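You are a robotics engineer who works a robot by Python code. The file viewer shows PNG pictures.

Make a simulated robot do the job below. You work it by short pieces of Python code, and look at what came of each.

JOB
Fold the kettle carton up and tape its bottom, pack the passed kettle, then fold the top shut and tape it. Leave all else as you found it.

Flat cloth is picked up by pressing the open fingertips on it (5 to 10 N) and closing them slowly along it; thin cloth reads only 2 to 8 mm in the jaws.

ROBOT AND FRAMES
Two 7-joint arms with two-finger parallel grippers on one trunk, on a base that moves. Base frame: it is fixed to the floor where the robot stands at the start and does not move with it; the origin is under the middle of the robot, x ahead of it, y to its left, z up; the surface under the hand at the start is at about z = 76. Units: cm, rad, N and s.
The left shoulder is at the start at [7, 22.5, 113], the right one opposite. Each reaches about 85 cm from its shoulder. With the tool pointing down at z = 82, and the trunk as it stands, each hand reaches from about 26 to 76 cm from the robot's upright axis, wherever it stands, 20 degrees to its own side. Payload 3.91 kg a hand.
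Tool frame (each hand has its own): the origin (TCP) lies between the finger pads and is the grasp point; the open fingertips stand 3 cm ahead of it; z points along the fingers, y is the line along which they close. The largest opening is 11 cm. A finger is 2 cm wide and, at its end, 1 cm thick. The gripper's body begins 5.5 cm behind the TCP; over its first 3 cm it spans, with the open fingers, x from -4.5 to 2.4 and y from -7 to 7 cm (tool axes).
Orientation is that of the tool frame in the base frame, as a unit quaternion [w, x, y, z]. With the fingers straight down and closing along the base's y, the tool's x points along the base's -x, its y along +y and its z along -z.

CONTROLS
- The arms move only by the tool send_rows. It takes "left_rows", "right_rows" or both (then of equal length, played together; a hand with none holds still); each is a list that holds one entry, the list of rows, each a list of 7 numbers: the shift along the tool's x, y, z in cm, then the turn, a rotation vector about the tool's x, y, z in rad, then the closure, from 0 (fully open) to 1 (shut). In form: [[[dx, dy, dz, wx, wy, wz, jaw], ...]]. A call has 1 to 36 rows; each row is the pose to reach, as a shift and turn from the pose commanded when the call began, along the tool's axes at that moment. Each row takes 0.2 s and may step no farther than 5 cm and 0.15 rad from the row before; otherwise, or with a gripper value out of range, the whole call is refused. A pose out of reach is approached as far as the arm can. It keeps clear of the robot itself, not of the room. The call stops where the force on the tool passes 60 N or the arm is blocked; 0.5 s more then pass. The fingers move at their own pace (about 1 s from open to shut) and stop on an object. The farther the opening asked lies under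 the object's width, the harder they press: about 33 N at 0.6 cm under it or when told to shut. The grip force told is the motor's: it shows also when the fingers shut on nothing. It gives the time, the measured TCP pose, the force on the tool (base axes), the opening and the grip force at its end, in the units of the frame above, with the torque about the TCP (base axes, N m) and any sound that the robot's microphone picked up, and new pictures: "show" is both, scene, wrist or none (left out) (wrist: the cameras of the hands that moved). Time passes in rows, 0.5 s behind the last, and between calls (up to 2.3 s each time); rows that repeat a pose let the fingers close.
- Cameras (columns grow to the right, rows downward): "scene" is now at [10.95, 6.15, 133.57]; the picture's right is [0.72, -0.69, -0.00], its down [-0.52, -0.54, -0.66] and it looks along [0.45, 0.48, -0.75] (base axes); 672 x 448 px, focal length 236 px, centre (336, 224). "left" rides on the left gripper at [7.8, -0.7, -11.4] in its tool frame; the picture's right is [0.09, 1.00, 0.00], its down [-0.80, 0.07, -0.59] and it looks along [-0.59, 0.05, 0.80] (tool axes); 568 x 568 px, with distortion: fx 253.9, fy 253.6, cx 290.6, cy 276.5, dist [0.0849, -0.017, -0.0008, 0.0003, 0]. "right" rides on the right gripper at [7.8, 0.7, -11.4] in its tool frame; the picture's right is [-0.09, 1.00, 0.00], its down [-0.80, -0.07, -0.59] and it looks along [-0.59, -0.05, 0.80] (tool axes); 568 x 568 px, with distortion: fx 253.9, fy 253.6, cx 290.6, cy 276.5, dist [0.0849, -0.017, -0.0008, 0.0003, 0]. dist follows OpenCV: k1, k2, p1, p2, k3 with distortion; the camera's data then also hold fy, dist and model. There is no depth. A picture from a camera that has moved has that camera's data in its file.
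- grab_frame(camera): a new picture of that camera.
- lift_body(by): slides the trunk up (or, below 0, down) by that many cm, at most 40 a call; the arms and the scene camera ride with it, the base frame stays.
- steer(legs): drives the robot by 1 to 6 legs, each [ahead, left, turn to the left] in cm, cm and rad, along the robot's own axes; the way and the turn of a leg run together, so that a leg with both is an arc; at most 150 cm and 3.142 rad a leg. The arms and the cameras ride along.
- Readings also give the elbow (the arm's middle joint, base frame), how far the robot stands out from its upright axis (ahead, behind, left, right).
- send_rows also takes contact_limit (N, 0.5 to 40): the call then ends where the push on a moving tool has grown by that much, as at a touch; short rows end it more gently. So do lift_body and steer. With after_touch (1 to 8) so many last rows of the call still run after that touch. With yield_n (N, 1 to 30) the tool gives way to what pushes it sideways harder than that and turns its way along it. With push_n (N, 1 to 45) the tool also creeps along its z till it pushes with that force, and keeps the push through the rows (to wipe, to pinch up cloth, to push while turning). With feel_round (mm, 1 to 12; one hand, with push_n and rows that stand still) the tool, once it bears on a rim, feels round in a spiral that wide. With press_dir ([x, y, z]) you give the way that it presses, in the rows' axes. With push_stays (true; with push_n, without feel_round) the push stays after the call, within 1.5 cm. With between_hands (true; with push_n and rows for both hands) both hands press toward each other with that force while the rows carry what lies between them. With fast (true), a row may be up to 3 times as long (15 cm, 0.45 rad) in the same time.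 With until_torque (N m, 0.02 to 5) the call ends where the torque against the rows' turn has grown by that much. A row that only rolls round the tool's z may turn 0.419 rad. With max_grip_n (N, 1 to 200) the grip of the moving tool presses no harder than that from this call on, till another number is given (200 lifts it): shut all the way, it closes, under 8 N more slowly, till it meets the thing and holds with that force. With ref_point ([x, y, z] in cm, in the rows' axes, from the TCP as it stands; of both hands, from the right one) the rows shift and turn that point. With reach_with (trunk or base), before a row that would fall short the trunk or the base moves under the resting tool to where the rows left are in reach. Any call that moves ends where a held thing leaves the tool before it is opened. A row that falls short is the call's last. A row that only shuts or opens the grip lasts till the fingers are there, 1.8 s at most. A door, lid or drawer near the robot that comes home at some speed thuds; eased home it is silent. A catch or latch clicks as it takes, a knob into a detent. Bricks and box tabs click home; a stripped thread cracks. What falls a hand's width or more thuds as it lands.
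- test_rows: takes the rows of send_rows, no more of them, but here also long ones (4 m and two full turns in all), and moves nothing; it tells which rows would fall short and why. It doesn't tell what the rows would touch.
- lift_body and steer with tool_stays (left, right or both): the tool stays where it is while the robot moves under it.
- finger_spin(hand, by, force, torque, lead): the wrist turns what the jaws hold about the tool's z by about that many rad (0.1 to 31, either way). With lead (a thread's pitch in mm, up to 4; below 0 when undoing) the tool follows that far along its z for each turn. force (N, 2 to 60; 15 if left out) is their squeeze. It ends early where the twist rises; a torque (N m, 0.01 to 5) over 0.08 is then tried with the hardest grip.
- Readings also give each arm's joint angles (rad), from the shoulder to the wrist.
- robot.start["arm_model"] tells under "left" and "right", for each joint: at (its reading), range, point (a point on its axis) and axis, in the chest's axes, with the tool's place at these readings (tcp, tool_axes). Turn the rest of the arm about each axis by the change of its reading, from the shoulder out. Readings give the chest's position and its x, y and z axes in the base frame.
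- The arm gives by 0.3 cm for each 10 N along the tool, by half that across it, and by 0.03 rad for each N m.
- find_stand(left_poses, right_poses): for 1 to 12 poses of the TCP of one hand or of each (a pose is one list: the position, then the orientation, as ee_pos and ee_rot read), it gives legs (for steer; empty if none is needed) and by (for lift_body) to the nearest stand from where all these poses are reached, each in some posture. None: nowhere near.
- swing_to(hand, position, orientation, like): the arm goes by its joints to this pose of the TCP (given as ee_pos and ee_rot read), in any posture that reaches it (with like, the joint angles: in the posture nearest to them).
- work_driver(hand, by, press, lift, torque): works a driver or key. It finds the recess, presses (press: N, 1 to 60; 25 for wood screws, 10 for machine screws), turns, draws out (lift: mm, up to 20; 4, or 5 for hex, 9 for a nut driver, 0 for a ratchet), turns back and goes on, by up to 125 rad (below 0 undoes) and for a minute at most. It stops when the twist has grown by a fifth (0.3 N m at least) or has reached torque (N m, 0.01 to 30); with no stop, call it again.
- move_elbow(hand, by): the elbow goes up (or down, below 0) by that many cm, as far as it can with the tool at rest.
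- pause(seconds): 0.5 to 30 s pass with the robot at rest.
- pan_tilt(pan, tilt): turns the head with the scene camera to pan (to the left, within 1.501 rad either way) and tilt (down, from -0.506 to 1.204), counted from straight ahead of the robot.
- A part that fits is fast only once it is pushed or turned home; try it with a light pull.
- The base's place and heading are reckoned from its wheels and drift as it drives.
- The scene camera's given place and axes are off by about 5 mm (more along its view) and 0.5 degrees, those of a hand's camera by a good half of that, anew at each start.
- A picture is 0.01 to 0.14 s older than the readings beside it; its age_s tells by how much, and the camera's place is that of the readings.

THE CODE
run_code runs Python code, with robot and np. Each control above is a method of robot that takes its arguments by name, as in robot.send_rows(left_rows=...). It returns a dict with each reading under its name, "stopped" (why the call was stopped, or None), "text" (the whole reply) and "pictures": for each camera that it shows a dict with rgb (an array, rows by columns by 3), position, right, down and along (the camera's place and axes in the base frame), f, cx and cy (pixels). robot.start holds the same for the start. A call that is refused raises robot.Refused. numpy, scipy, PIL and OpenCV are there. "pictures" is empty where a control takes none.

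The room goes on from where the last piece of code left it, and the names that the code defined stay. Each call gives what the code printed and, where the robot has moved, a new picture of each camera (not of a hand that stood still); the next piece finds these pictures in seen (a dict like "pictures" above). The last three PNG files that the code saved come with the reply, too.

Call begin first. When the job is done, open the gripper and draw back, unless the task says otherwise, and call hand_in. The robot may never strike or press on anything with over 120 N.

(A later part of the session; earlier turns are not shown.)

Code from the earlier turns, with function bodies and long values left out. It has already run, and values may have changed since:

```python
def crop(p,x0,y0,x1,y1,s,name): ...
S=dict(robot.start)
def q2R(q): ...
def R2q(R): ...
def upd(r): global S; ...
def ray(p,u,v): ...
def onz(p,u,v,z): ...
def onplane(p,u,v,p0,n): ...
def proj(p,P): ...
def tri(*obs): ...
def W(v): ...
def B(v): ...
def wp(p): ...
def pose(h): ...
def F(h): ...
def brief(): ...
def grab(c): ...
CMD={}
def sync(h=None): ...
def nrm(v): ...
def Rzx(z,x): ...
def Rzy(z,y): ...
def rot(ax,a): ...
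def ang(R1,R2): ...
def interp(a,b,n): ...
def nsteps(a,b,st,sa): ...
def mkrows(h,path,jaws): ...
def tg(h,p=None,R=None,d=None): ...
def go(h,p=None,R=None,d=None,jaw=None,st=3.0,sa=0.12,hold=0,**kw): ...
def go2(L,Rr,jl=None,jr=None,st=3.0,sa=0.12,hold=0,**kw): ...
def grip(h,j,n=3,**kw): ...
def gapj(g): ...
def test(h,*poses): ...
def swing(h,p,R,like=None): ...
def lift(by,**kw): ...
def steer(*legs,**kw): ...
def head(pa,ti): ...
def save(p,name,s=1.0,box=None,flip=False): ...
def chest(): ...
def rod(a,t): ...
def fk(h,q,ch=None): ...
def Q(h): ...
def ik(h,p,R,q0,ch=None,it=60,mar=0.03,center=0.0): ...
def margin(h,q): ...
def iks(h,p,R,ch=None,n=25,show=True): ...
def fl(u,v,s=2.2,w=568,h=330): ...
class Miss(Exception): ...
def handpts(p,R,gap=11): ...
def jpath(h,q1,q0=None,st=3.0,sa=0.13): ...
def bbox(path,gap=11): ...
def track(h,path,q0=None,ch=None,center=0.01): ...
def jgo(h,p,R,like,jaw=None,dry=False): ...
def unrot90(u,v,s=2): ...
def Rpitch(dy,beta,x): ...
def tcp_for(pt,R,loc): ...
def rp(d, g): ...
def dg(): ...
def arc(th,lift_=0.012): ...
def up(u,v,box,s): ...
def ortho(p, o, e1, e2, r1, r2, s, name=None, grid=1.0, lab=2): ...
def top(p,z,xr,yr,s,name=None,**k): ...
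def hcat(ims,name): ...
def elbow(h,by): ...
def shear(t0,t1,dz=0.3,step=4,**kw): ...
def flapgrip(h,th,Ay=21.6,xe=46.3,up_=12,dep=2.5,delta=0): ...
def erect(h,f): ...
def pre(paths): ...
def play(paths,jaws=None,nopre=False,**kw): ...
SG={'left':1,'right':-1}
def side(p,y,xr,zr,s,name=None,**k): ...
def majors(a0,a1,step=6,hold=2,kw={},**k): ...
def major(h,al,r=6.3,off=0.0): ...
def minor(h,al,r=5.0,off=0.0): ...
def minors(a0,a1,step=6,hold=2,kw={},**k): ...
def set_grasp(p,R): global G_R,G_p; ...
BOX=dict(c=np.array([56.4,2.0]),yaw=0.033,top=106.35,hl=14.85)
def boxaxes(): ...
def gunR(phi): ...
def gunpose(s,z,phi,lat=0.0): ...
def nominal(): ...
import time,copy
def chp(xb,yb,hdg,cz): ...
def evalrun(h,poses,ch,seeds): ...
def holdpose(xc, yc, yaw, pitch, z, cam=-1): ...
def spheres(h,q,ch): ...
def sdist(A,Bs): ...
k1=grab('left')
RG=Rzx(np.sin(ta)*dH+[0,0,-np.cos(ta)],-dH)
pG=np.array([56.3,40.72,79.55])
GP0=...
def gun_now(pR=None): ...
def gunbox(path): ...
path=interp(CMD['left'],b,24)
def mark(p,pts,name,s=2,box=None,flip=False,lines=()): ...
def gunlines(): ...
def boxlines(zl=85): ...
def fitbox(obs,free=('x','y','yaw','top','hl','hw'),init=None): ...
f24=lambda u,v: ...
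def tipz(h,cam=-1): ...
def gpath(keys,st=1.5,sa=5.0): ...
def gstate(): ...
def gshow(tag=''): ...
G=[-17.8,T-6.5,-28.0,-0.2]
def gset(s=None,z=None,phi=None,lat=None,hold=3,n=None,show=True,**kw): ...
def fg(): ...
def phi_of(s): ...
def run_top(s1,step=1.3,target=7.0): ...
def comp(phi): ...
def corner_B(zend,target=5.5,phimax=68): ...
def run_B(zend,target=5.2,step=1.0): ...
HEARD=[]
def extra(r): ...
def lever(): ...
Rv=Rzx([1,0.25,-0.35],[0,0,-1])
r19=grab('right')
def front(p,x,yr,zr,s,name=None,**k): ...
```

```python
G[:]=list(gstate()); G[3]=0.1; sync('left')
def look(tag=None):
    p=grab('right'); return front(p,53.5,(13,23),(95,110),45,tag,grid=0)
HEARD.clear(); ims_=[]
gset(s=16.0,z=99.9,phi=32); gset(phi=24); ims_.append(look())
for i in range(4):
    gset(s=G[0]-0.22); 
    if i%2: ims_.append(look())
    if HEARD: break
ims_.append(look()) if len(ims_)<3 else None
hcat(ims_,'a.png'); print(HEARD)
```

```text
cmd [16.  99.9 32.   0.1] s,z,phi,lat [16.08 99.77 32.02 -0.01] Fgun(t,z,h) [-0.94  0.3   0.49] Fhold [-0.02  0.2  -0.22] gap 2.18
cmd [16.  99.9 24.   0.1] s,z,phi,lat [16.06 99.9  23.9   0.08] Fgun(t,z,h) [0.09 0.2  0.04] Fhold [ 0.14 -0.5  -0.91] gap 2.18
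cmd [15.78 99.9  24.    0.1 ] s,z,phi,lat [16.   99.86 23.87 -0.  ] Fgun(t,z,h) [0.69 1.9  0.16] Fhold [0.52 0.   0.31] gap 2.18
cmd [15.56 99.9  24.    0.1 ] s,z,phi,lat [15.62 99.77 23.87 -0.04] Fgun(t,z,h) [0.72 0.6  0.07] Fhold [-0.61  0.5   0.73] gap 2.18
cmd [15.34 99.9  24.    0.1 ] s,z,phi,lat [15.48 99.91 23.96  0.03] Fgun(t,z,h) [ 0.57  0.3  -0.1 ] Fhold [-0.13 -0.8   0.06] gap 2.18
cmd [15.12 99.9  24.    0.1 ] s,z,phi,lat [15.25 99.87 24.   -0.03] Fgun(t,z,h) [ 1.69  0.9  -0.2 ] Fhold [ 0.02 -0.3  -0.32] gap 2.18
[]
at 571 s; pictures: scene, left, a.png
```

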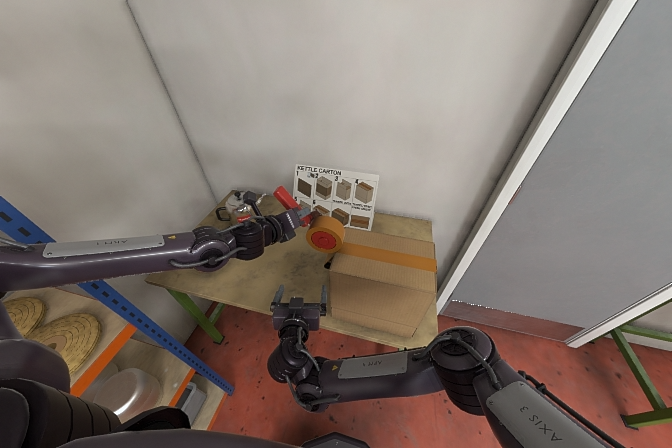

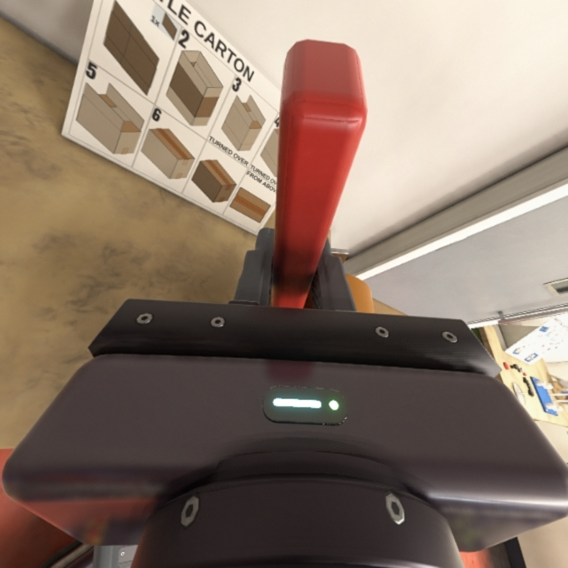

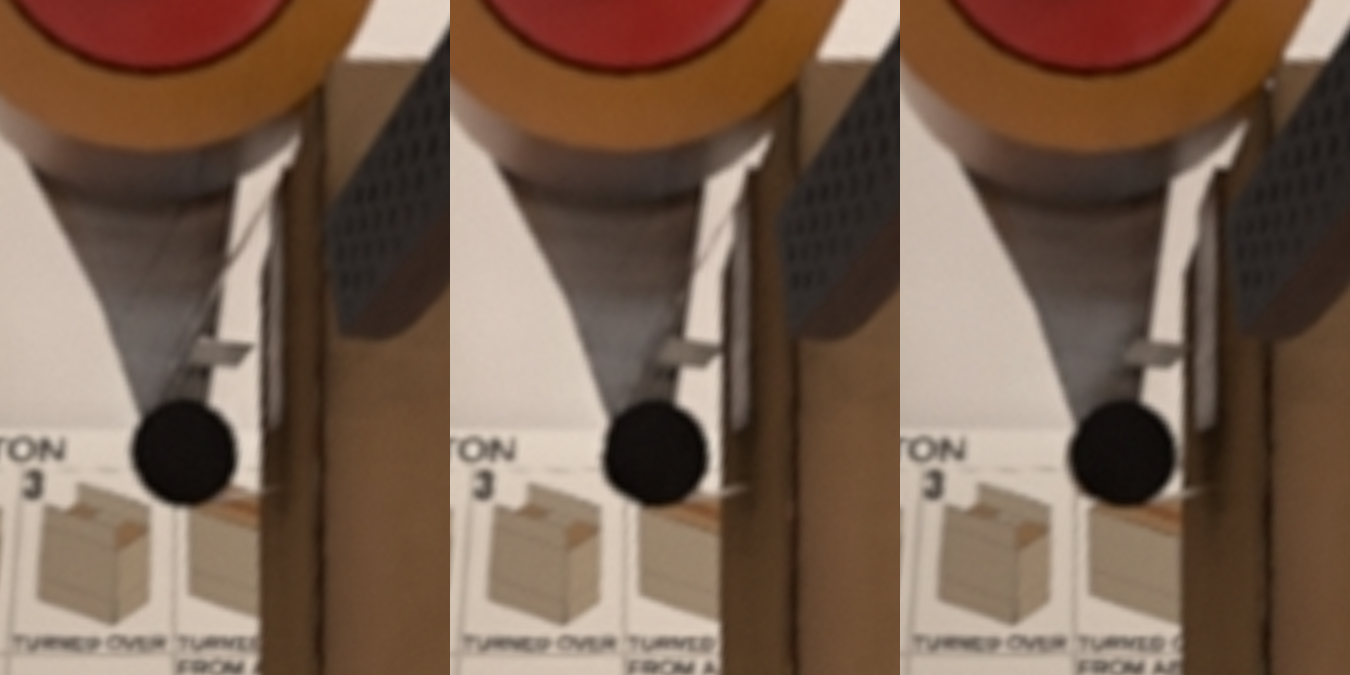

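```python
HEARD.clear(); ims_=[]
gset(s=15.9,z=100.3,phi=26); print('free lever',lever(),lever())
gset(s=15.5,z=102.0,phi=26); ims_.append(look()); print(lever())
for i in range(4):
    gset(s=G[0]-0.25); 
    if i%2: ims_.append(look())
    if HEARD: break
ims_.append(look()) if len(ims_)<3 else None
hcat(ims_,'a.png'); print(HEARD)
```

```text
cmd [ 15.9 100.3  26.    0.1] s,z,phi,lat [ 16.07 100.28  25.97  -0.24] Fgun(t,z,h) [0.29 0.6  1.19] Fhold [ 0.71 -1.1   0.38] gap 2.18
free lever 0.03 0.03
cmd [ 15.5 102.   26.    0.1] s,z,phi,lat [ 15.49 101.8   25.97  -0.17] Fgun(t,z,h) [ 1.08  0.3  -0.01] Fhold [0.08 0.2  0.35] gap 2.18
-0.18
cmd [ 15.25 102.    26.     0.1 ] s,z,phi,lat [ 15.43 101.92  25.97  -0.04] Fgun(t,z,h) [ 0.13 -0.2  -0.06] Fhold [-0.45  0.3   0.04] gap 2.18
cmd [ 15.  102.   26.    0.1] s,z,phi,lat [ 15.09 101.91  25.97  -0.12] Fgun(t,z,h) [ 0.69 -0.6   0.16] Fhold [0.17 0.8  0.39] gap 2.18
cmd [ 14.75 102.    26.     0.1 ] s,z,phi,lat [ 14.83 101.89  25.97  -0.17] Fgun(t,z,h) [-0.04 -0.5   0.09] Fhold [0.34 0.1  0.24] gap 2.18
cmd [ 14.5 102.   26.    0.1] s,z,phi,lat [ 14.69 102.02  25.97  -0.2 ] Fgun(t,z,h) [-0.29  0.1   0.74] Fhold [-1.17 -0.2  -0.57] gap 2.18
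[]
at 578 s; pictures: scene, left, a.png
```

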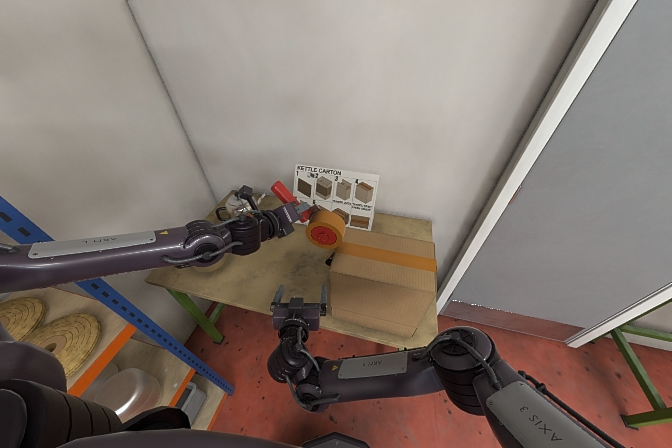

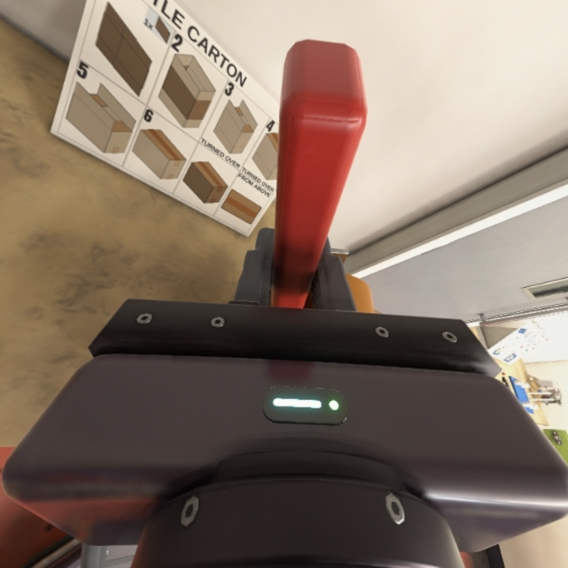

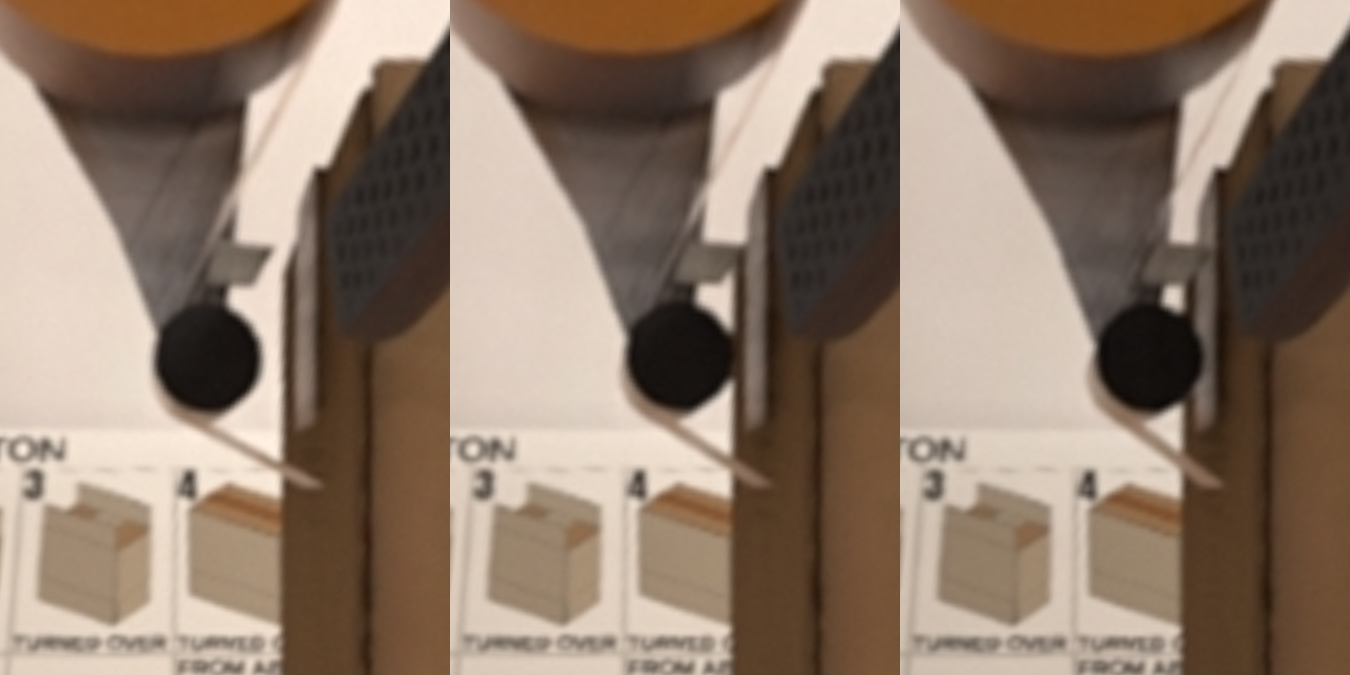

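```python
HEARD.clear(); ims_=[]
for i in range(3):
    gset(s=G[0]-0.25,phi=24.5); ims_.append(look()); print(lever())
    if HEARD: break
hcat(ims_,'a.png'); print(HEARD)
```

```text
cmd [ 14.25 102.    24.5    0.1 ] s,z,phi,lat [ 14.41 102.01  24.43  -0.06] Fgun(t,z,h) [ 0.15 -1.4  -0.37] Fhold [-0.11 -0.3   0.28] gap 2.18
-0.02
cmd [ 14.  102.   24.5   0.1] s,z,phi,lat [ 14.21 101.92  24.28  -0.05] Fgun(t,z,h) [1.51 0.9  0.81] Fhold [0.72 0.4  0.07] gap 2.18
-0.07
cmd [ 13.75 102.    24.5    0.1 ] s,z,phi,lat [ 13.96 102.03  24.28  -0.03] Fgun(t,z,h) [-0.2  -0.1   0.24] Fhold [-0.04  0.   -0.45] gap 2.18
0.13
[]
at 580 s; pictures: scene, left, a.png
```

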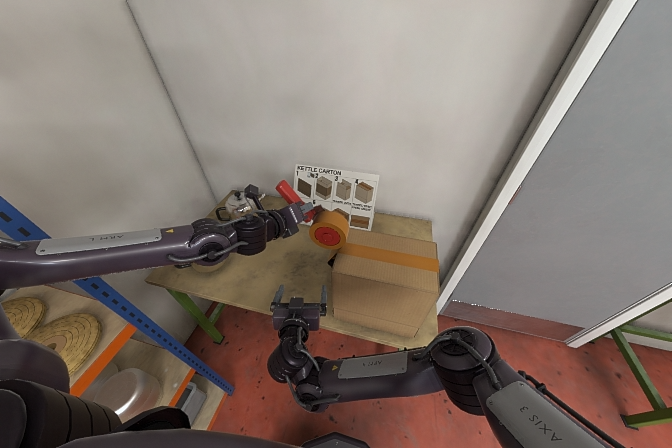

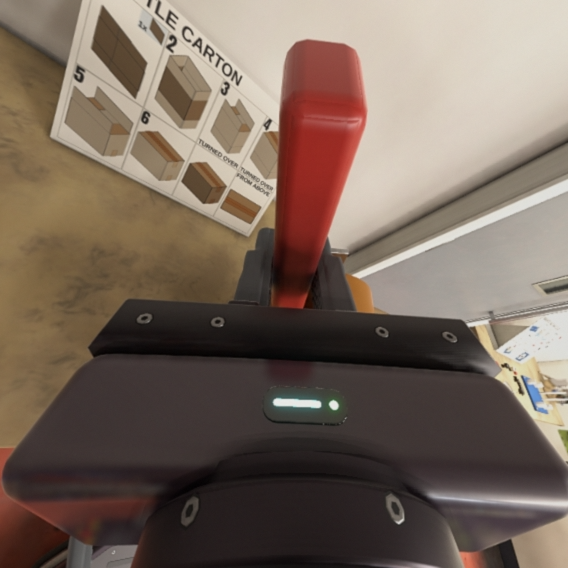

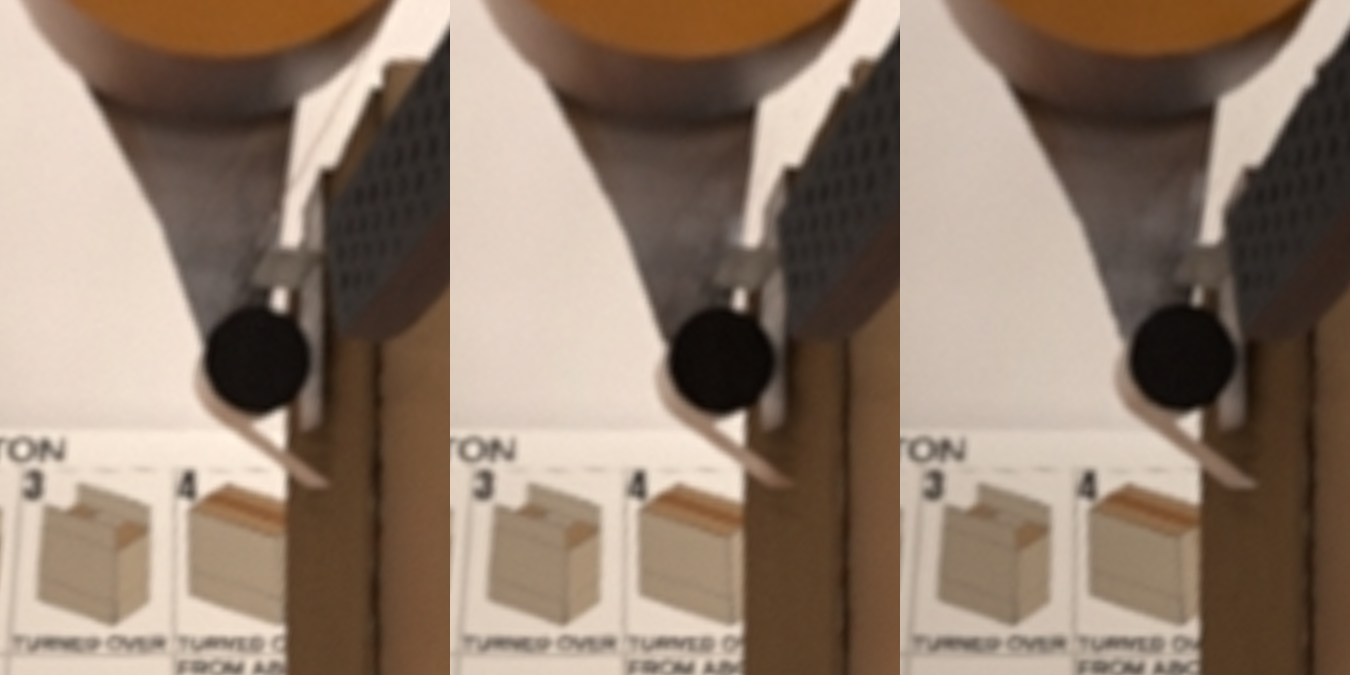

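```python
gset(s=14.5,phi=26)
go('right',[37,3,110],Rzx([1,0.1,-0.7],[0,0,-1]),st=2,sa=0.08,hold=2); print(Q('right'))
r20=grab('right'); s20=grab('scene')
BX0=copy.deepcopy(BOX)
mark(r20,[],'a.png',2.4,(0,0,568,330),True,boxlines())
top(s20,106.3,(42,70),(-20,22),20,'b.png')
```

```text
cmd [ 14.5 102.   26.    0.1] s,z,phi,lat [ 14.56 101.88  25.85  -0.05] Fgun(t,z,h) [-0.02  0.2  -0.22] Fhold [-0.76  0.5   0.56] gap 2.18
[ 1.33  0.24 -2.29  2.08  1.09 -1.65  1.13]
at 584 s; pictures: scene, right, left, a.png, b.png
```

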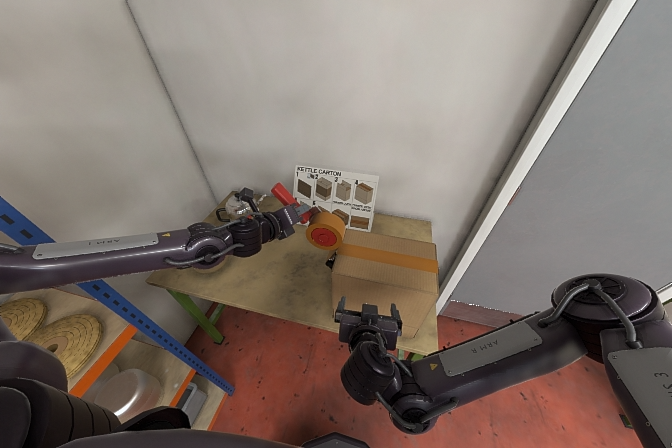

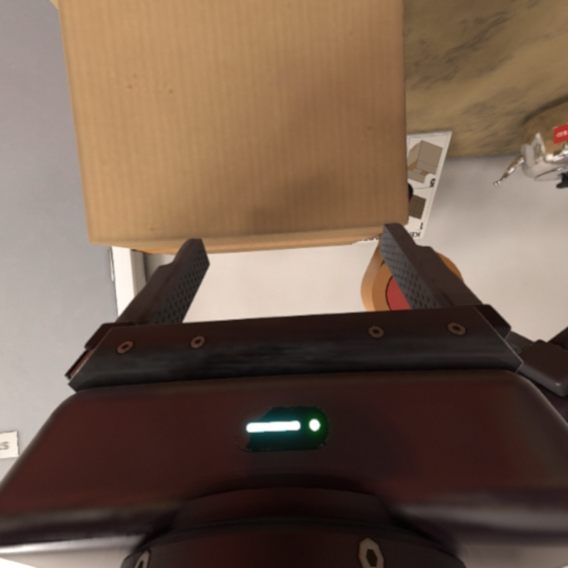

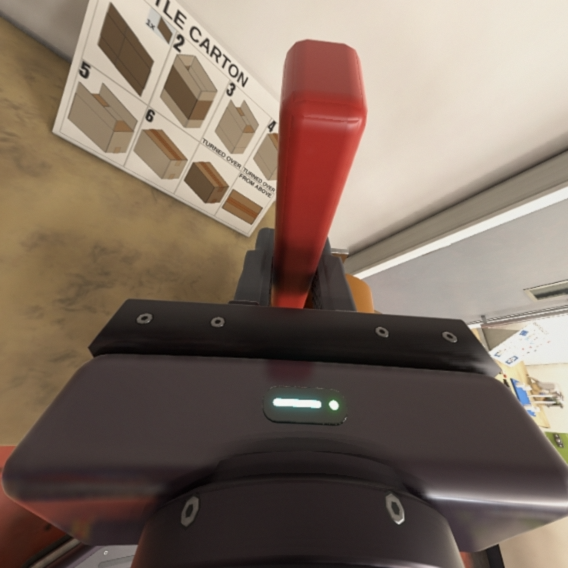

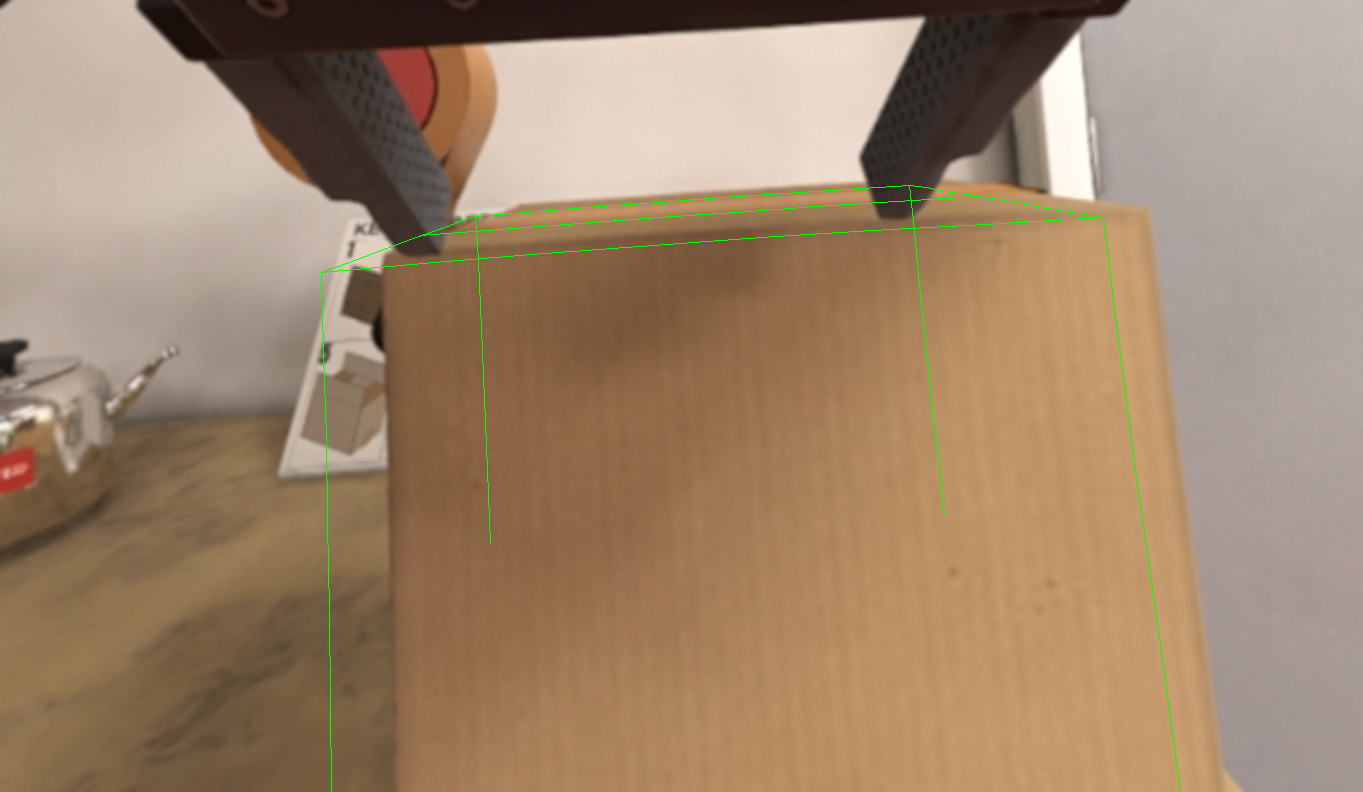

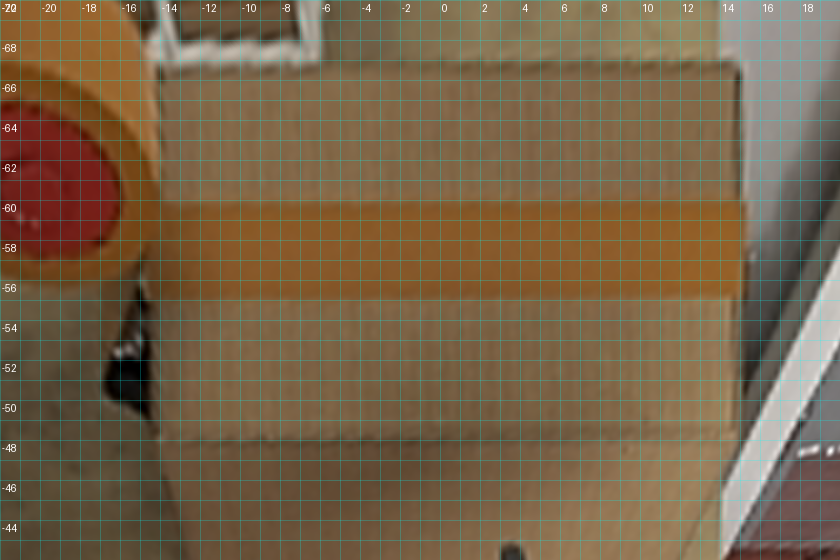

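```python
Pb=fitbox([(r20,(1,-1,0),f24(384,266)),(r20,(-1,-1,0),f24(1147,208))],('x','y','yaw','top'),dict(hl=14.65))
BOX.update(c=np.array([56.3,0.3]),yaw=0.012)
G[:]=list(gstate()); G[3]=0; gset()
def press_hold(target,xc,yc,yaw,T):
    go('right',*holdpose(xc,yc,yaw,0.42,T+2),st=1.5,sa=0.08,hold=1)
    go('right',*holdpose(xc,yc,yaw,0.42,T+0.2),st=0.3,hold=3,contact_limit=8)
    for i in range(12):
        if F('right')[2]>target: break
        go('right',d=[0,0,-0.17],hold=3)
    print('hold',tipz('right'),F('right'))
go('right',[42,0,112],holdpose(49.6,0,0.12,0.42,108)[1],st=2,sa=0.08)
press_hold(14,49.6,0,0.12,106.25)
HEARD.clear()
for i in range(8):
    gset(s=G[0]-0.25)
    if HEARD or fg()[0]>5: break
print(HEARD,lever())
```

```text
{'x': 56.461, 'y': 0.487, 'yaw': 0.091, 'top': 106.371} [0. 0. 0. 0.]
cmd [ 16.68 101.87  25.84   0.  ] s,z,phi,lat [ 16.6  101.89  26.11  -0.35] Fgun(t,z,h) [-0.5  -0.2   1.09] Fhold [-0.42 -0.2   0.27] gap 2.18
hold [106.3, 106.33] [-0.52  1.24 17.6 ]
cmd [ 16.43 101.87  25.84   0.  ] s,z,phi,lat [ 16.49 101.83  26.07  -0.22] Fgun(t,z,h) [ 0.23 -0.3  -0.34] Fhold [-0.58 16.2   0.43] gap 2.18
cmd [ 16.18 101.87  25.84   0.  ] s,z,phi,lat [ 16.32 101.92  26.11  -0.25] Fgun(t,z,h) [-0.2   0.1  -0.61] Fhold [ 0.68 16.9   0.46] gap 2.18
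cmd [ 15.93 101.87  25.84   0.  ] s,z,phi,lat [ 15.92 101.67  26.11  -0.17] Fgun(t,z,h) [-0.61  0.3  -0.65] Fhold [-0.05 17.5   0.73] gap 2.18
cmd [ 15.68 101.87  25.84   0.  ] s,z,phi,lat [ 15.8  101.86  25.68  -0.2 ] Fgun(t,z,h) [0.64 0.3  0.87] Fhold [-1.22 16.6  -0.44] gap 2.18
  >> heard: snap
cmd [ 15.43 101.87  25.84   0.  ] s,z,phi,lat [ 15.91 101.68  25.07  -0.17] Fgun(t,z,h) [4.02 1.4  0.93] Fhold [ 0.23 16.7   0.83] gap 2.18
['heard: snap'] -0.17
at 600 s; pictures: scene, right, left
```

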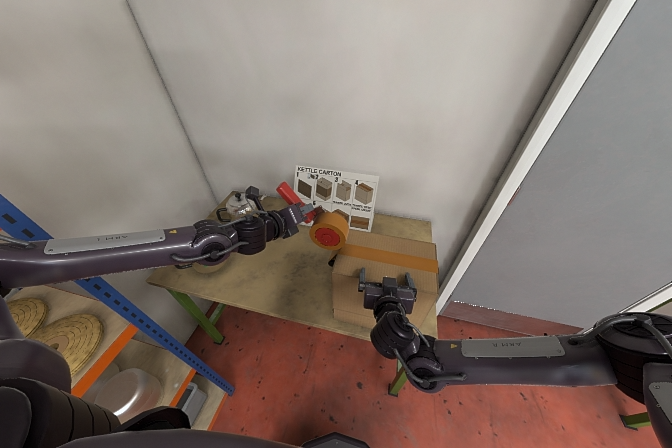

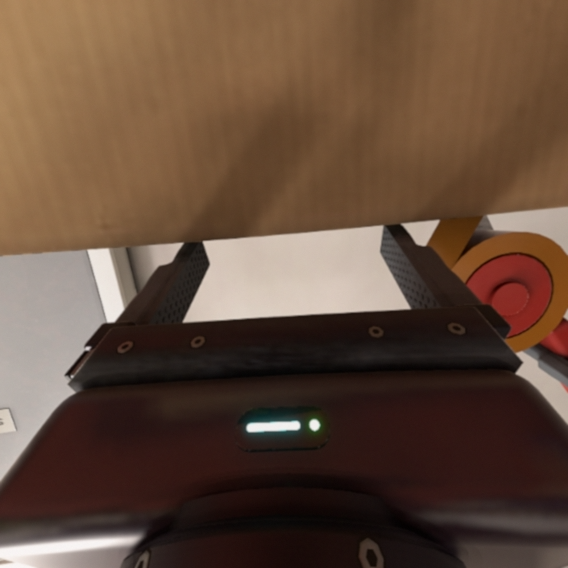

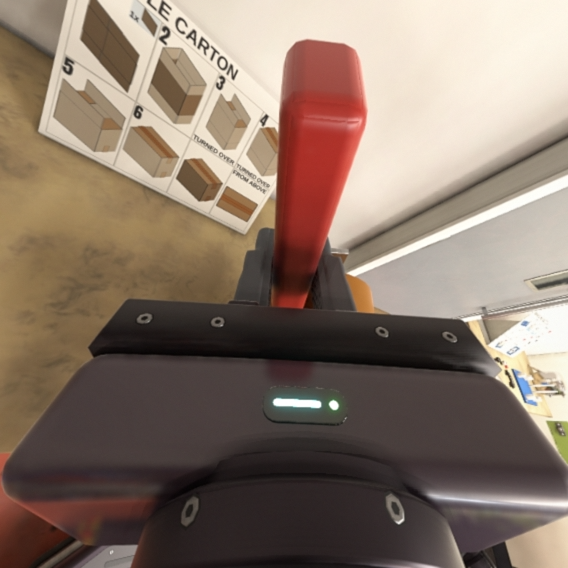

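```python
HEARD.clear()
gset(s=17.0,hold=1); gset(s=19.5,z=103,phi=35)
go('right',d=[0,0,2.5],st=0.7)
go('right',[40,5,111],st=2)
go('right',[39,14,106],Rv,st=1.5,sa=0.06)
go('right',[40,21.5,103],Rv,st=1.5,sa=0.06,hold=2); print(Q('right'))
r21=grab('right')
front(r21,53.5,(10,26),(93,111),55,'a.png',grid=0); print(HEARD)
```

```text
cmd [ 17.   101.87  25.84   0.  ] s,z,phi,lat [ 17.12 101.97  26.06  -0.25] Fgun(t,z,h) [-0.61 -0.2   0.2 ] Fhold [-0.64 16.1   0.3 ] gap 2.18
cmd [ 19.5 103.   35.    0. ] s,z,phi,lat [ 19.65 102.86  34.62  -0.22] Fgun(t,z,h) [0.05 0.7  0.44] Fhold [ 1.6  17.    0.58] gap 2.18
[ 1.   -0.25 -2.26  1.27  0.88 -1.35  1.27]
[]
at 610 s; pictures: scene, right, left, a.png
```

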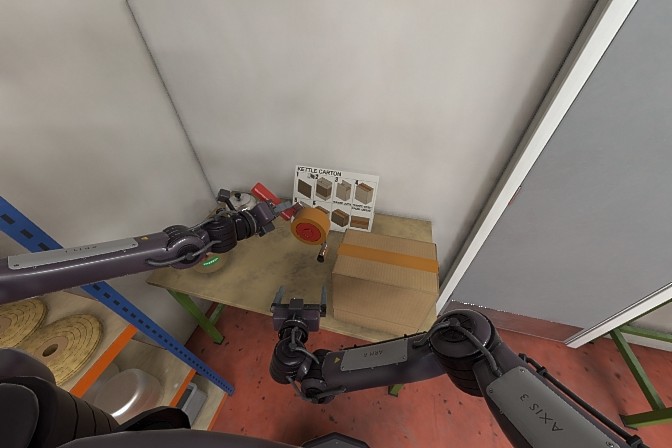

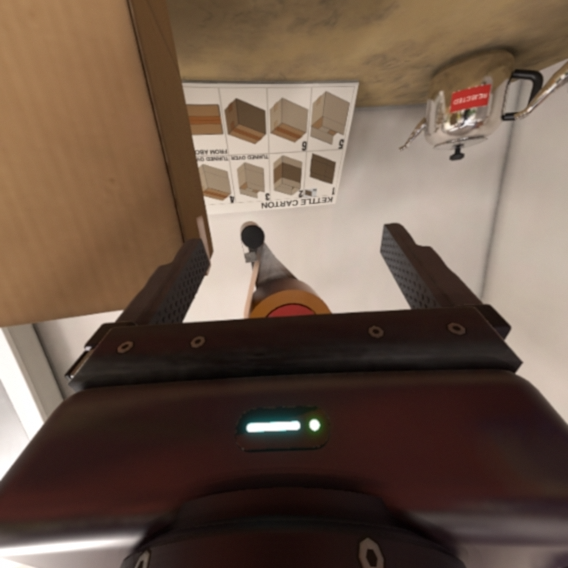

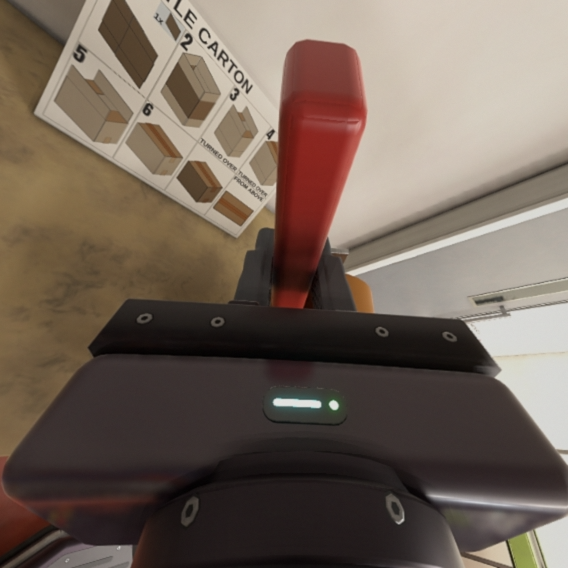

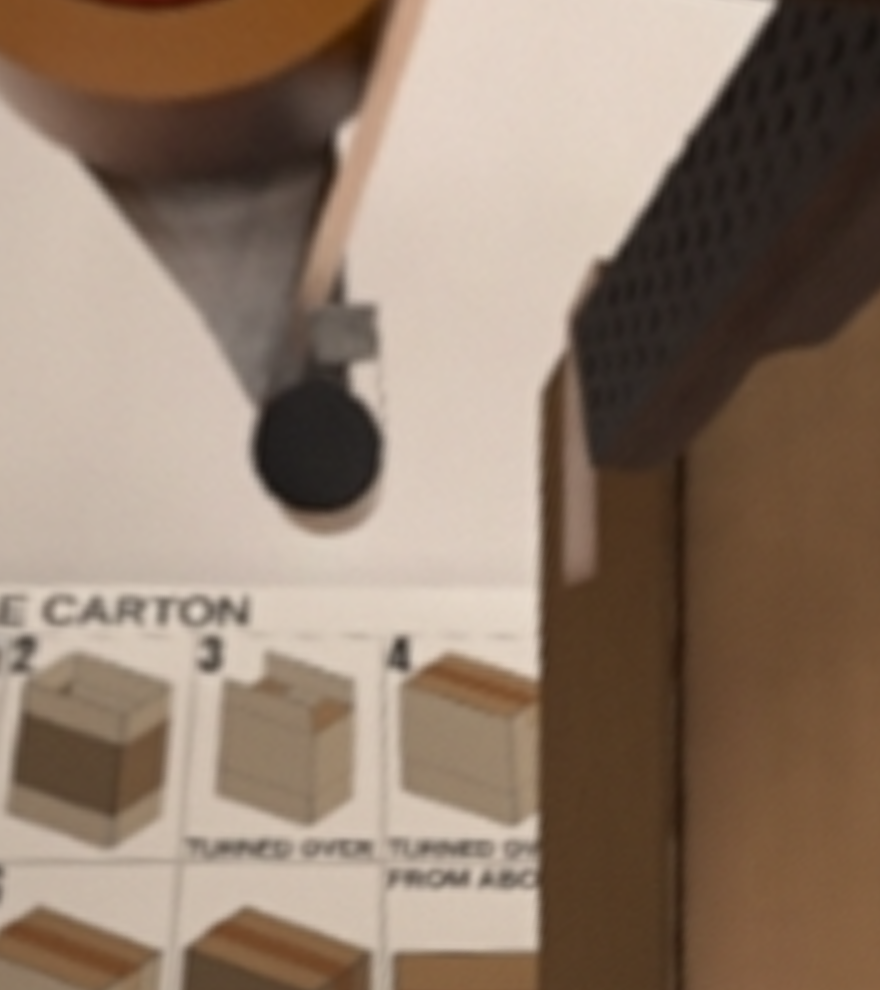

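```python
go('right',[39,10,108],Rv,st=2)
go('right',[42,-25,118],Rzx([1,0.4,-0.5],[0,0,-1]),st=2.5); print(Q('right'))
gset(s=26,z=112,phi=50,hold=0,n=10)
steer([10,1.5,0])
path=interp(CMD['left'],(np.array([56.3,42,112]),GP0[1]),24); print(gunbox(path),track('left',path))
play({'left':path})
lift(-11)
go('left',GP0[0]+[0,0,3],GP0[1],st=2,hold=3); brief(); print(Q('left'))
```

```text
Traceback (most recent call last):
  File "code101", line 3, in <module>
    go('right',[42,-25,118],Rzx([1,0.4,-0.5],[0,0,-1]),st=2.5); print(Q('right'))
    ~~^^^^^^^^^^^^^^^^^^^^^^^^^^^^^^^^^^^^^^^^^^^^^^^^^^^^^^^^
  File "code6", line 46, in go
    return play({h:path},{h:jaw},**kw)
  File "code47", line 10, in play
    if not nopre: pre(paths)
                  ~~~^^^^^^^
  File "code47", line 7, in pre
    if 'every row is in reach' not in r['text']: raise Miss('pretest '+r['text'])
                                                 ^^^^^^^^^^^^^^^^^^^^^^^^^^^^^^^^
Miss: pretest right hand would fall short: row 6, 7, 8, 9, 10, 11, 12, 13, 14, 15 (row 6: joint 3, 7 at its end (1 is at the shoulder); short by 0.7 cm and 0.0 rad; another posture of the arm reaches the last pose; with reach_with the robot looks for a place from which the rows are in reach)
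at 612 s; pictures: scene, right
```

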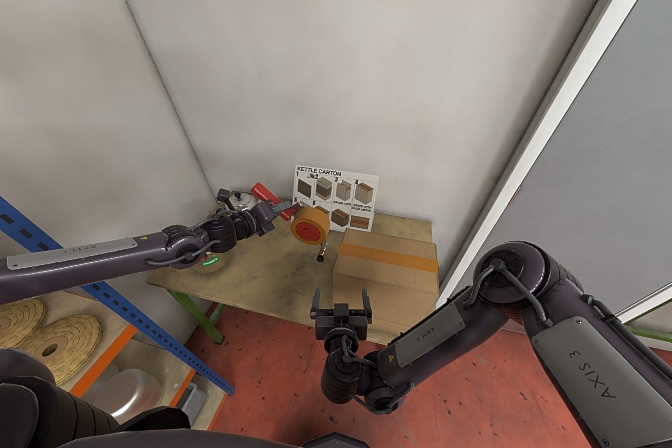

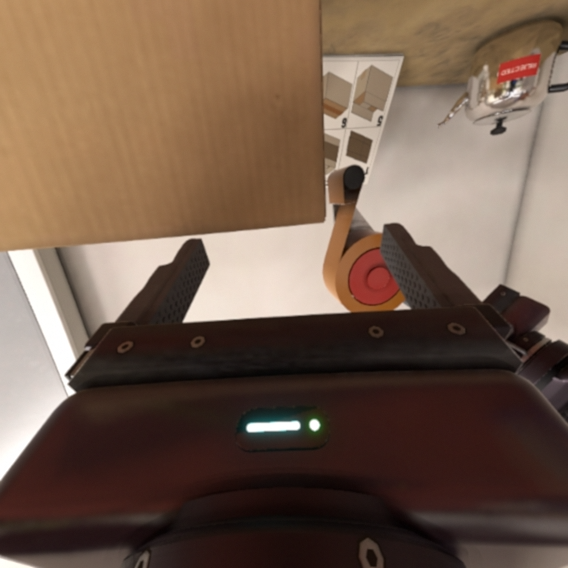

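```python
print(Q('right')); elbow('right',-10)
go('right',[42,-22,116],Rzx([1,0.5,-0.5],[0,0,-1]),st=2.5); print(Q('right'))
```

```text
[ 1.43 -0.14 -2.57  1.78  1.15 -1.59  1.37]
  >> right hand out of reach, approached as far as the arm can: row 1
 elbow right [ 1.5  -0.03 -2.42  1.91  0.68 -1.59  1.7 ] [ 32.64 -19.76 135.34]
Traceback (most recent call last):
  File "code102", line 3, in <module>
    go('right',[42,-22,116],Rzx([1,0.5,-0.5],[0,0,-1]),st=2.5); print(Q('right'))
    ~~^^^^^^^^^^^^^^^^^^^^^^^^^^^^^^^^^^^^^^^^^^^^^^^^^^^^^^^^
  File "code6", line 46, in go
    return play({h:path},{h:jaw},**kw)
  File "code47", line 10, in play
    if not nopre: pre(paths)
                  ~~~^^^^^^^
  File "code47", line 7, in pre
    if 'every row is in reach' not in r['text']: raise Miss('pretest '+r['text'])
                                                 ^^^^^^^^^^^^^^^^^^^^^^^^^^^^^^^^
Miss: pretest right hand would fall short: row 6, 7, 8, 9, 10, 11, 12, 13, 14 (row 6: joint 3, 7 at its end (1 is at the shoulder); short by 1.3 cm and 0.017 rad; another posture of the arm reaches the last pose; with reach_with the robot looks for a place from which the rows are in reach)
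at 615 s; pictures: scene
```

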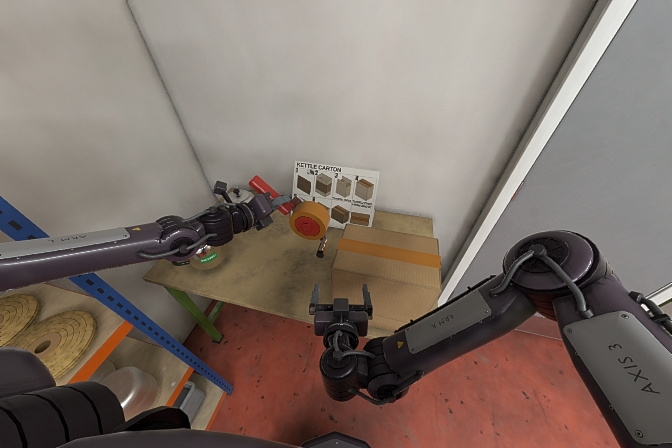

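```python
brief()
jgo('right',[38,-8,116],Rzx([0.8,1,-0.35],[0,0,-1]),[0.9,0.7,-1.5,1.9,0.3,-0.5,1.0],dry=True)
```

```text
left: p [ 55.31  32.1  119.42] z [ 0.91 -0.29 -0.3 ] y [ 0.   -0.71  0.7 ] F [-0.2  -0.57 -4.2 ] T [ 0.3   0.   -0.01] gap 2.18 grip 32.6 elb [  8.5   52.72 139.81]
right: p [ 38.9   10.05 108.01] z [ 0.92  0.23 -0.32] y [-0.24  0.97 -0.  ] F [-0.95 -0.3   1.4 ] T [-0.02  0.02  0.01] gap 10.98 grip 0.1 elb [ 32.64 -19.76 135.34]
t 614.9 stopped None base [-4.06  0.49] 0.002 chest z 138.81
 jgo right [ 0.81  1.39 -1.51  2.36  0.18 -0.1   1.01] err 0.00 0.000 n 9 bbox [ 19.21 -26.05 102.21] [ 47.28  17.08 125.35]
at 615 s; pictures: none, as the robot has not moved
```

```python
def boxdist(pts,c,half,yaw=0):
    d=np.abs((np.asarray(pts)-c)@rot([0,0,1],yaw))-half
    return float((np.linalg.norm(np.maximum(d,0),axis=1)+np.minimum(d.max(1),0)).min())
def clear(path,c,half,yaw=0,gap=11): return round(min(boxdist(handpts(p,R,gap),np.array(c,float),np.array(half,float),yaw) for p,R in path),1)
go('right',d=[-2,0,0])
q1=ik('right',np.array([37,-8,117.]),Rzx([0.8,1,-0.35],[0,0,-1]),[0.9,0.7,-1.5,1.9,0.3,-0.5,1.0],center=0.01)[0]
path=jpath('right',q1,st=2,sa=0.08); print(clear(path,[56.3,0.3,91],[9.2,14.9,15.3]))
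play({'right':path}); print(Q('right'))
go('right',[46,-28,120],Rzx([1,0.6,-0.5],[0,0,-1]),st=2.5); print(Q('right'))
sync('left'); G[:]=list(gstate()); gset(s=26,z=112,phi=50,hold=0,n=10)
steer([10,1.5,0])
path=interp(CMD['left'],(np.array([56.3,42,112]),GP0[1]),24); print(gunbox(path),track('left',path))
play({'left':path})
lift(129.5-S['chest position'][2])
go('left',GP0[0]+[0,0,3],GP0[1],st=2,hold=3); brief(); print(Q('left'))
```

```text
3.0
[ 1.44  1.41 -2.17  2.4   0.28 -0.1   1.04]
[ 1.54  1.74 -1.88  2.2  -0.13  0.02  1.35]
cmd [ 26.   112.    50.    -0.11] s,z,phi,lat [ 26.12 112.21  50.34  -0.08] Fgun(t,z,h) [0.93 1.6  0.66] Fhold [0.15 1.5  0.48] gap 2.18
(array([ 47.9 ,  22.64, 108.67]), array([ 79.13,  52.67, 128.84])) (array([ 1.15,  1.38, -1.2 ,  1.88, -1.18, -0.34,  2.14]), array([0., 0.]), 0.28288660274286226)
left: p [56.29 40.68 82.15] z [ 0.42  0.07 -0.91] y [-0.17  0.98 -0.  ] F [ 0.15 -0.79 -3.9 ] T [-0.15  0.31 -0.02] gap 2.18 grip 33.4 elb [ 27.51  50.87 126.  ]
right: p [ 56.1  -26.49 110.  ] z [ 0.79  0.48 -0.39] y [-0.52  0.86  0.01] F [-1.46 -0.23 -0.2 ] T [-0.01 -0.02 -0.02] gap 10.98 grip 0.0 elb [ 10.03 -50.25 129.17]
t 639.3 stopped None base [5.94 2.06] 0.005 chest z 129.51
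[ 1.41  1.1  -2.17  1.61 -0.46 -0.35  2.15]
at 639 s; pictures: scene, right, left
```

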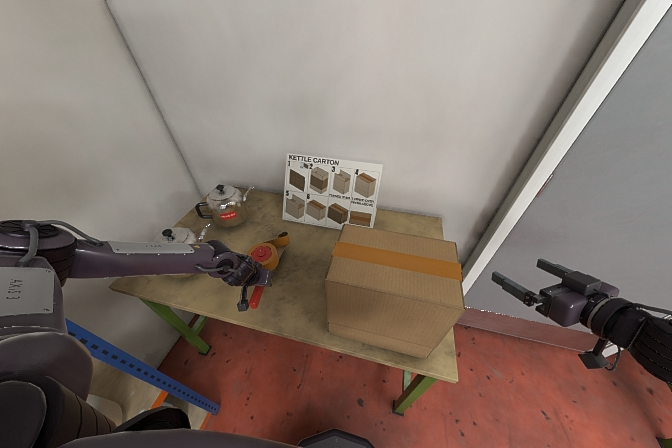

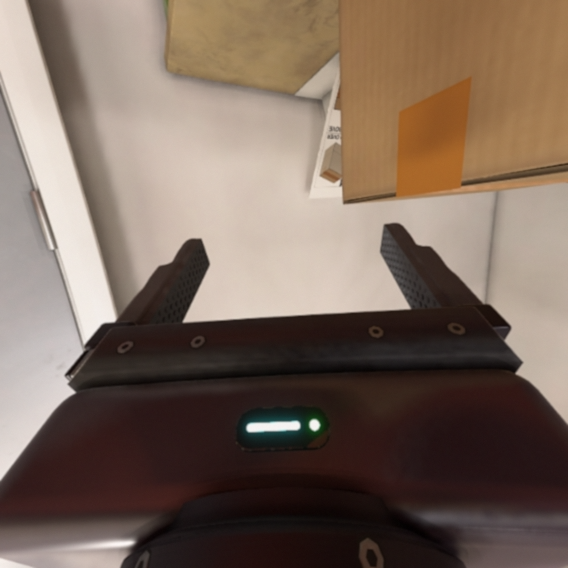

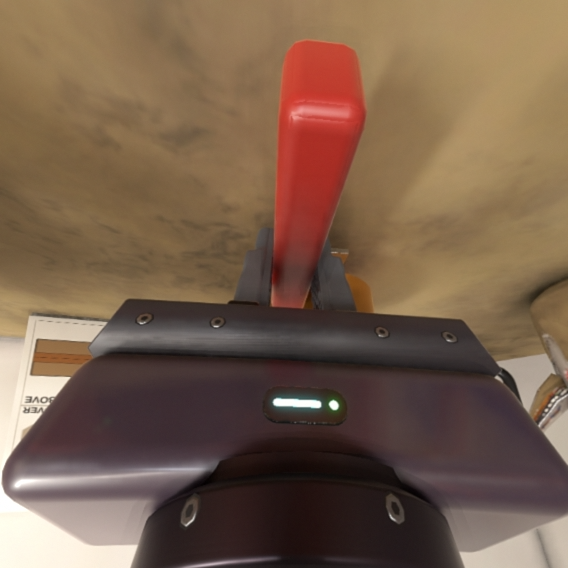

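```python
r=go('left',GP0[0]+[0,0,-0.4],GP0[1],st=0.2,contact_limit=3.5); brief()
grip('left',gapj(5),5); 
go('left',d=-CMD['left'][1][:,2]*6,st=1.5)
go('left',pG-RG[:,2]*14,RG,jaw=0,hold=3)
k5=grab('left'); hcat([top(k1,80.5,(46,80),(34,52),22),top(k5,80.5,(46,80),(34,52),22)],'a.png'); print(Q('left'))
```

```text
>> stopped in row 17 (left hand): the force on the tool changed by as much as was asked; the commanded pose now lies on the row's line, as far along as the tool got
left: p [56.36 40.66 79.27] z [ 0.42  0.07 -0.91] y [-0.17  0.98 -0.  ] F [ 0.06 -0.44 -2.3 ] T [-0.11  0.33  0.03] gap 2.18 grip 32.7 elb [ 28.29  49.7  124.05]
right: p [ 56.09 -26.51 109.99] z [ 0.79  0.48 -0.39] y [-0.52  0.86  0.01] F [-0.25 -0.12  0.3 ] T [ 0.03 -0.02  0.01] gap 10.98 grip 0.0 elb [ 10.03 -50.25 129.17]
t 643.2 stopped stopped in row 17 (left hand): the force on the tool changed by as much as was asked; the commanded pose now lies on the row's line, as far along as the tool got base [5.94 2.06] 0.005 chest z 129.46
[ 1.52  1.45 -1.99  2.01 -0.77 -0.46  2.13]
at 648 s; pictures: scene, left, a.png
```

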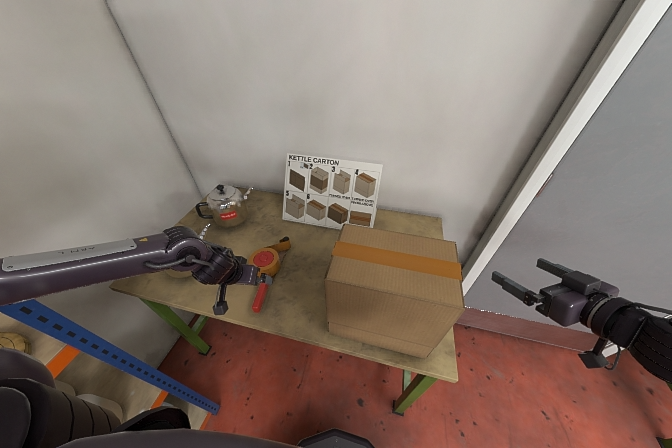

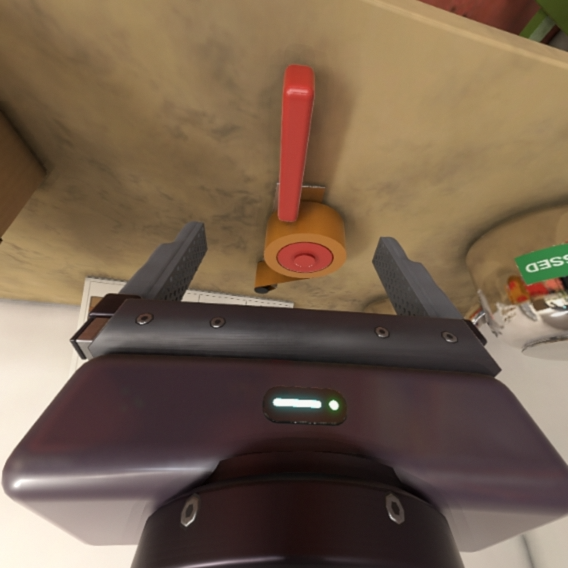

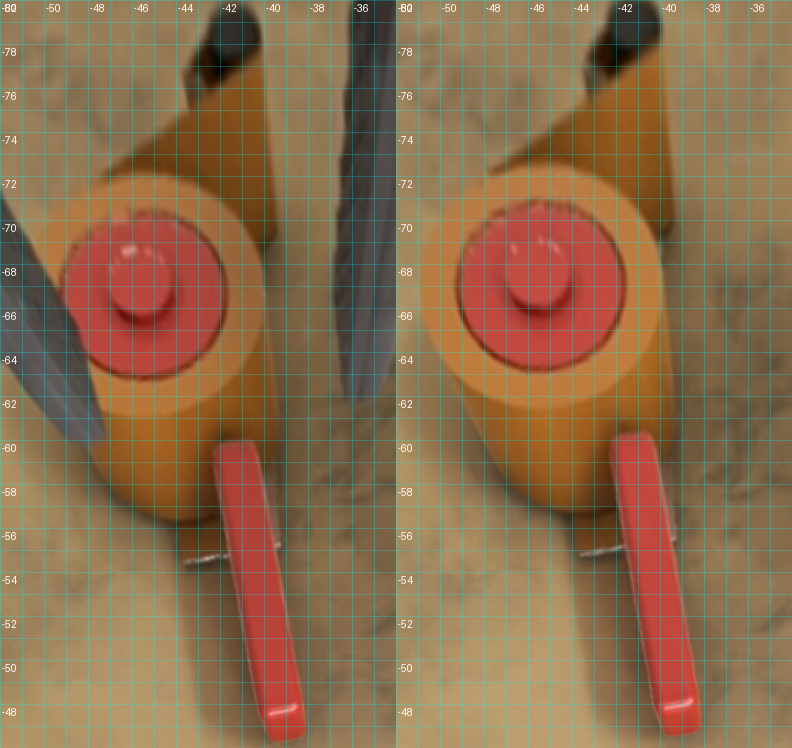

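```python
def sq(h,yoff,x,z,a,yaw=0.012,yc=0.3):
    s=SG[h]; Rz=rot([0,0,1],yaw); R=Rz@rot([0,1,0],a)@Rzx([0,-s,0],[-1,0,0])
    return np.array([x,yc,z])+Rz@np.array([0,s*(14.8+3+yoff),0]),R
for cz in (115,122,129):
    ch=(chest()[0]*[1,1,0]+[0,0,cz],chest()[1])
    for h in SG:
        P=[sq(h,0,56.3,94.5,0)]+[sq(h,0,56.3,100,-a) for a in np.linspace(0,np.pi,9)]+[sq(h,0,57,88,-np.pi)]
        b=evalrun(h,P,ch,[[0.9,1.1,-1.5,1.3,-0.1,1.3,2.4]]); print(cz,h,b and (round(b[0],2),b[2][0],b[2][-1]))
```

```text
115 left (0.55, array([ 0.86,  1.1 , -1.15,  1.57, -0.41,  1.1 ,  2.44]), array([ 0.94,  1.01, -1.42,  1.4 , -0.19,  1.17, -0.68]))
115 right (0.6, array([ 0.93,  1.12, -1.21,  1.49, -0.45,  1.21,  2.4 ]), array([ 1.  ,  1.03, -1.5 ,  1.33, -0.14,  1.28, -0.65]))
122 left (0.67, array([ 0.85,  1.  , -1.29,  1.41, -0.37,  1.15,  2.32]), array([ 0.89,  0.88, -1.52,  1.19, -0.07,  1.25, -0.71]))
122 right (0.65, array([ 0.92,  1.03, -1.35,  1.33, -0.4 ,  1.26,  2.29]), array([ 0.93,  0.89, -1.58,  1.11, -0.  ,  1.35, -0.66]))
129 left (0.64, array([ 0.83,  0.87, -1.4 ,  1.19, -0.31,  1.24,  2.24]), array([ 0.81,  0.69, -1.58,  0.89,  0.07,  1.37, -0.7 ]))
129 right (0.52, array([ 0.89,  0.89, -1.47,  1.11, -0.32,  1.35,  2.22]), array([ 0.82,  0.69, -1.6 ,  0.78,  0.12,  1.48, -0.64]))
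at 648 s; pictures: none, as the robot has not moved
```

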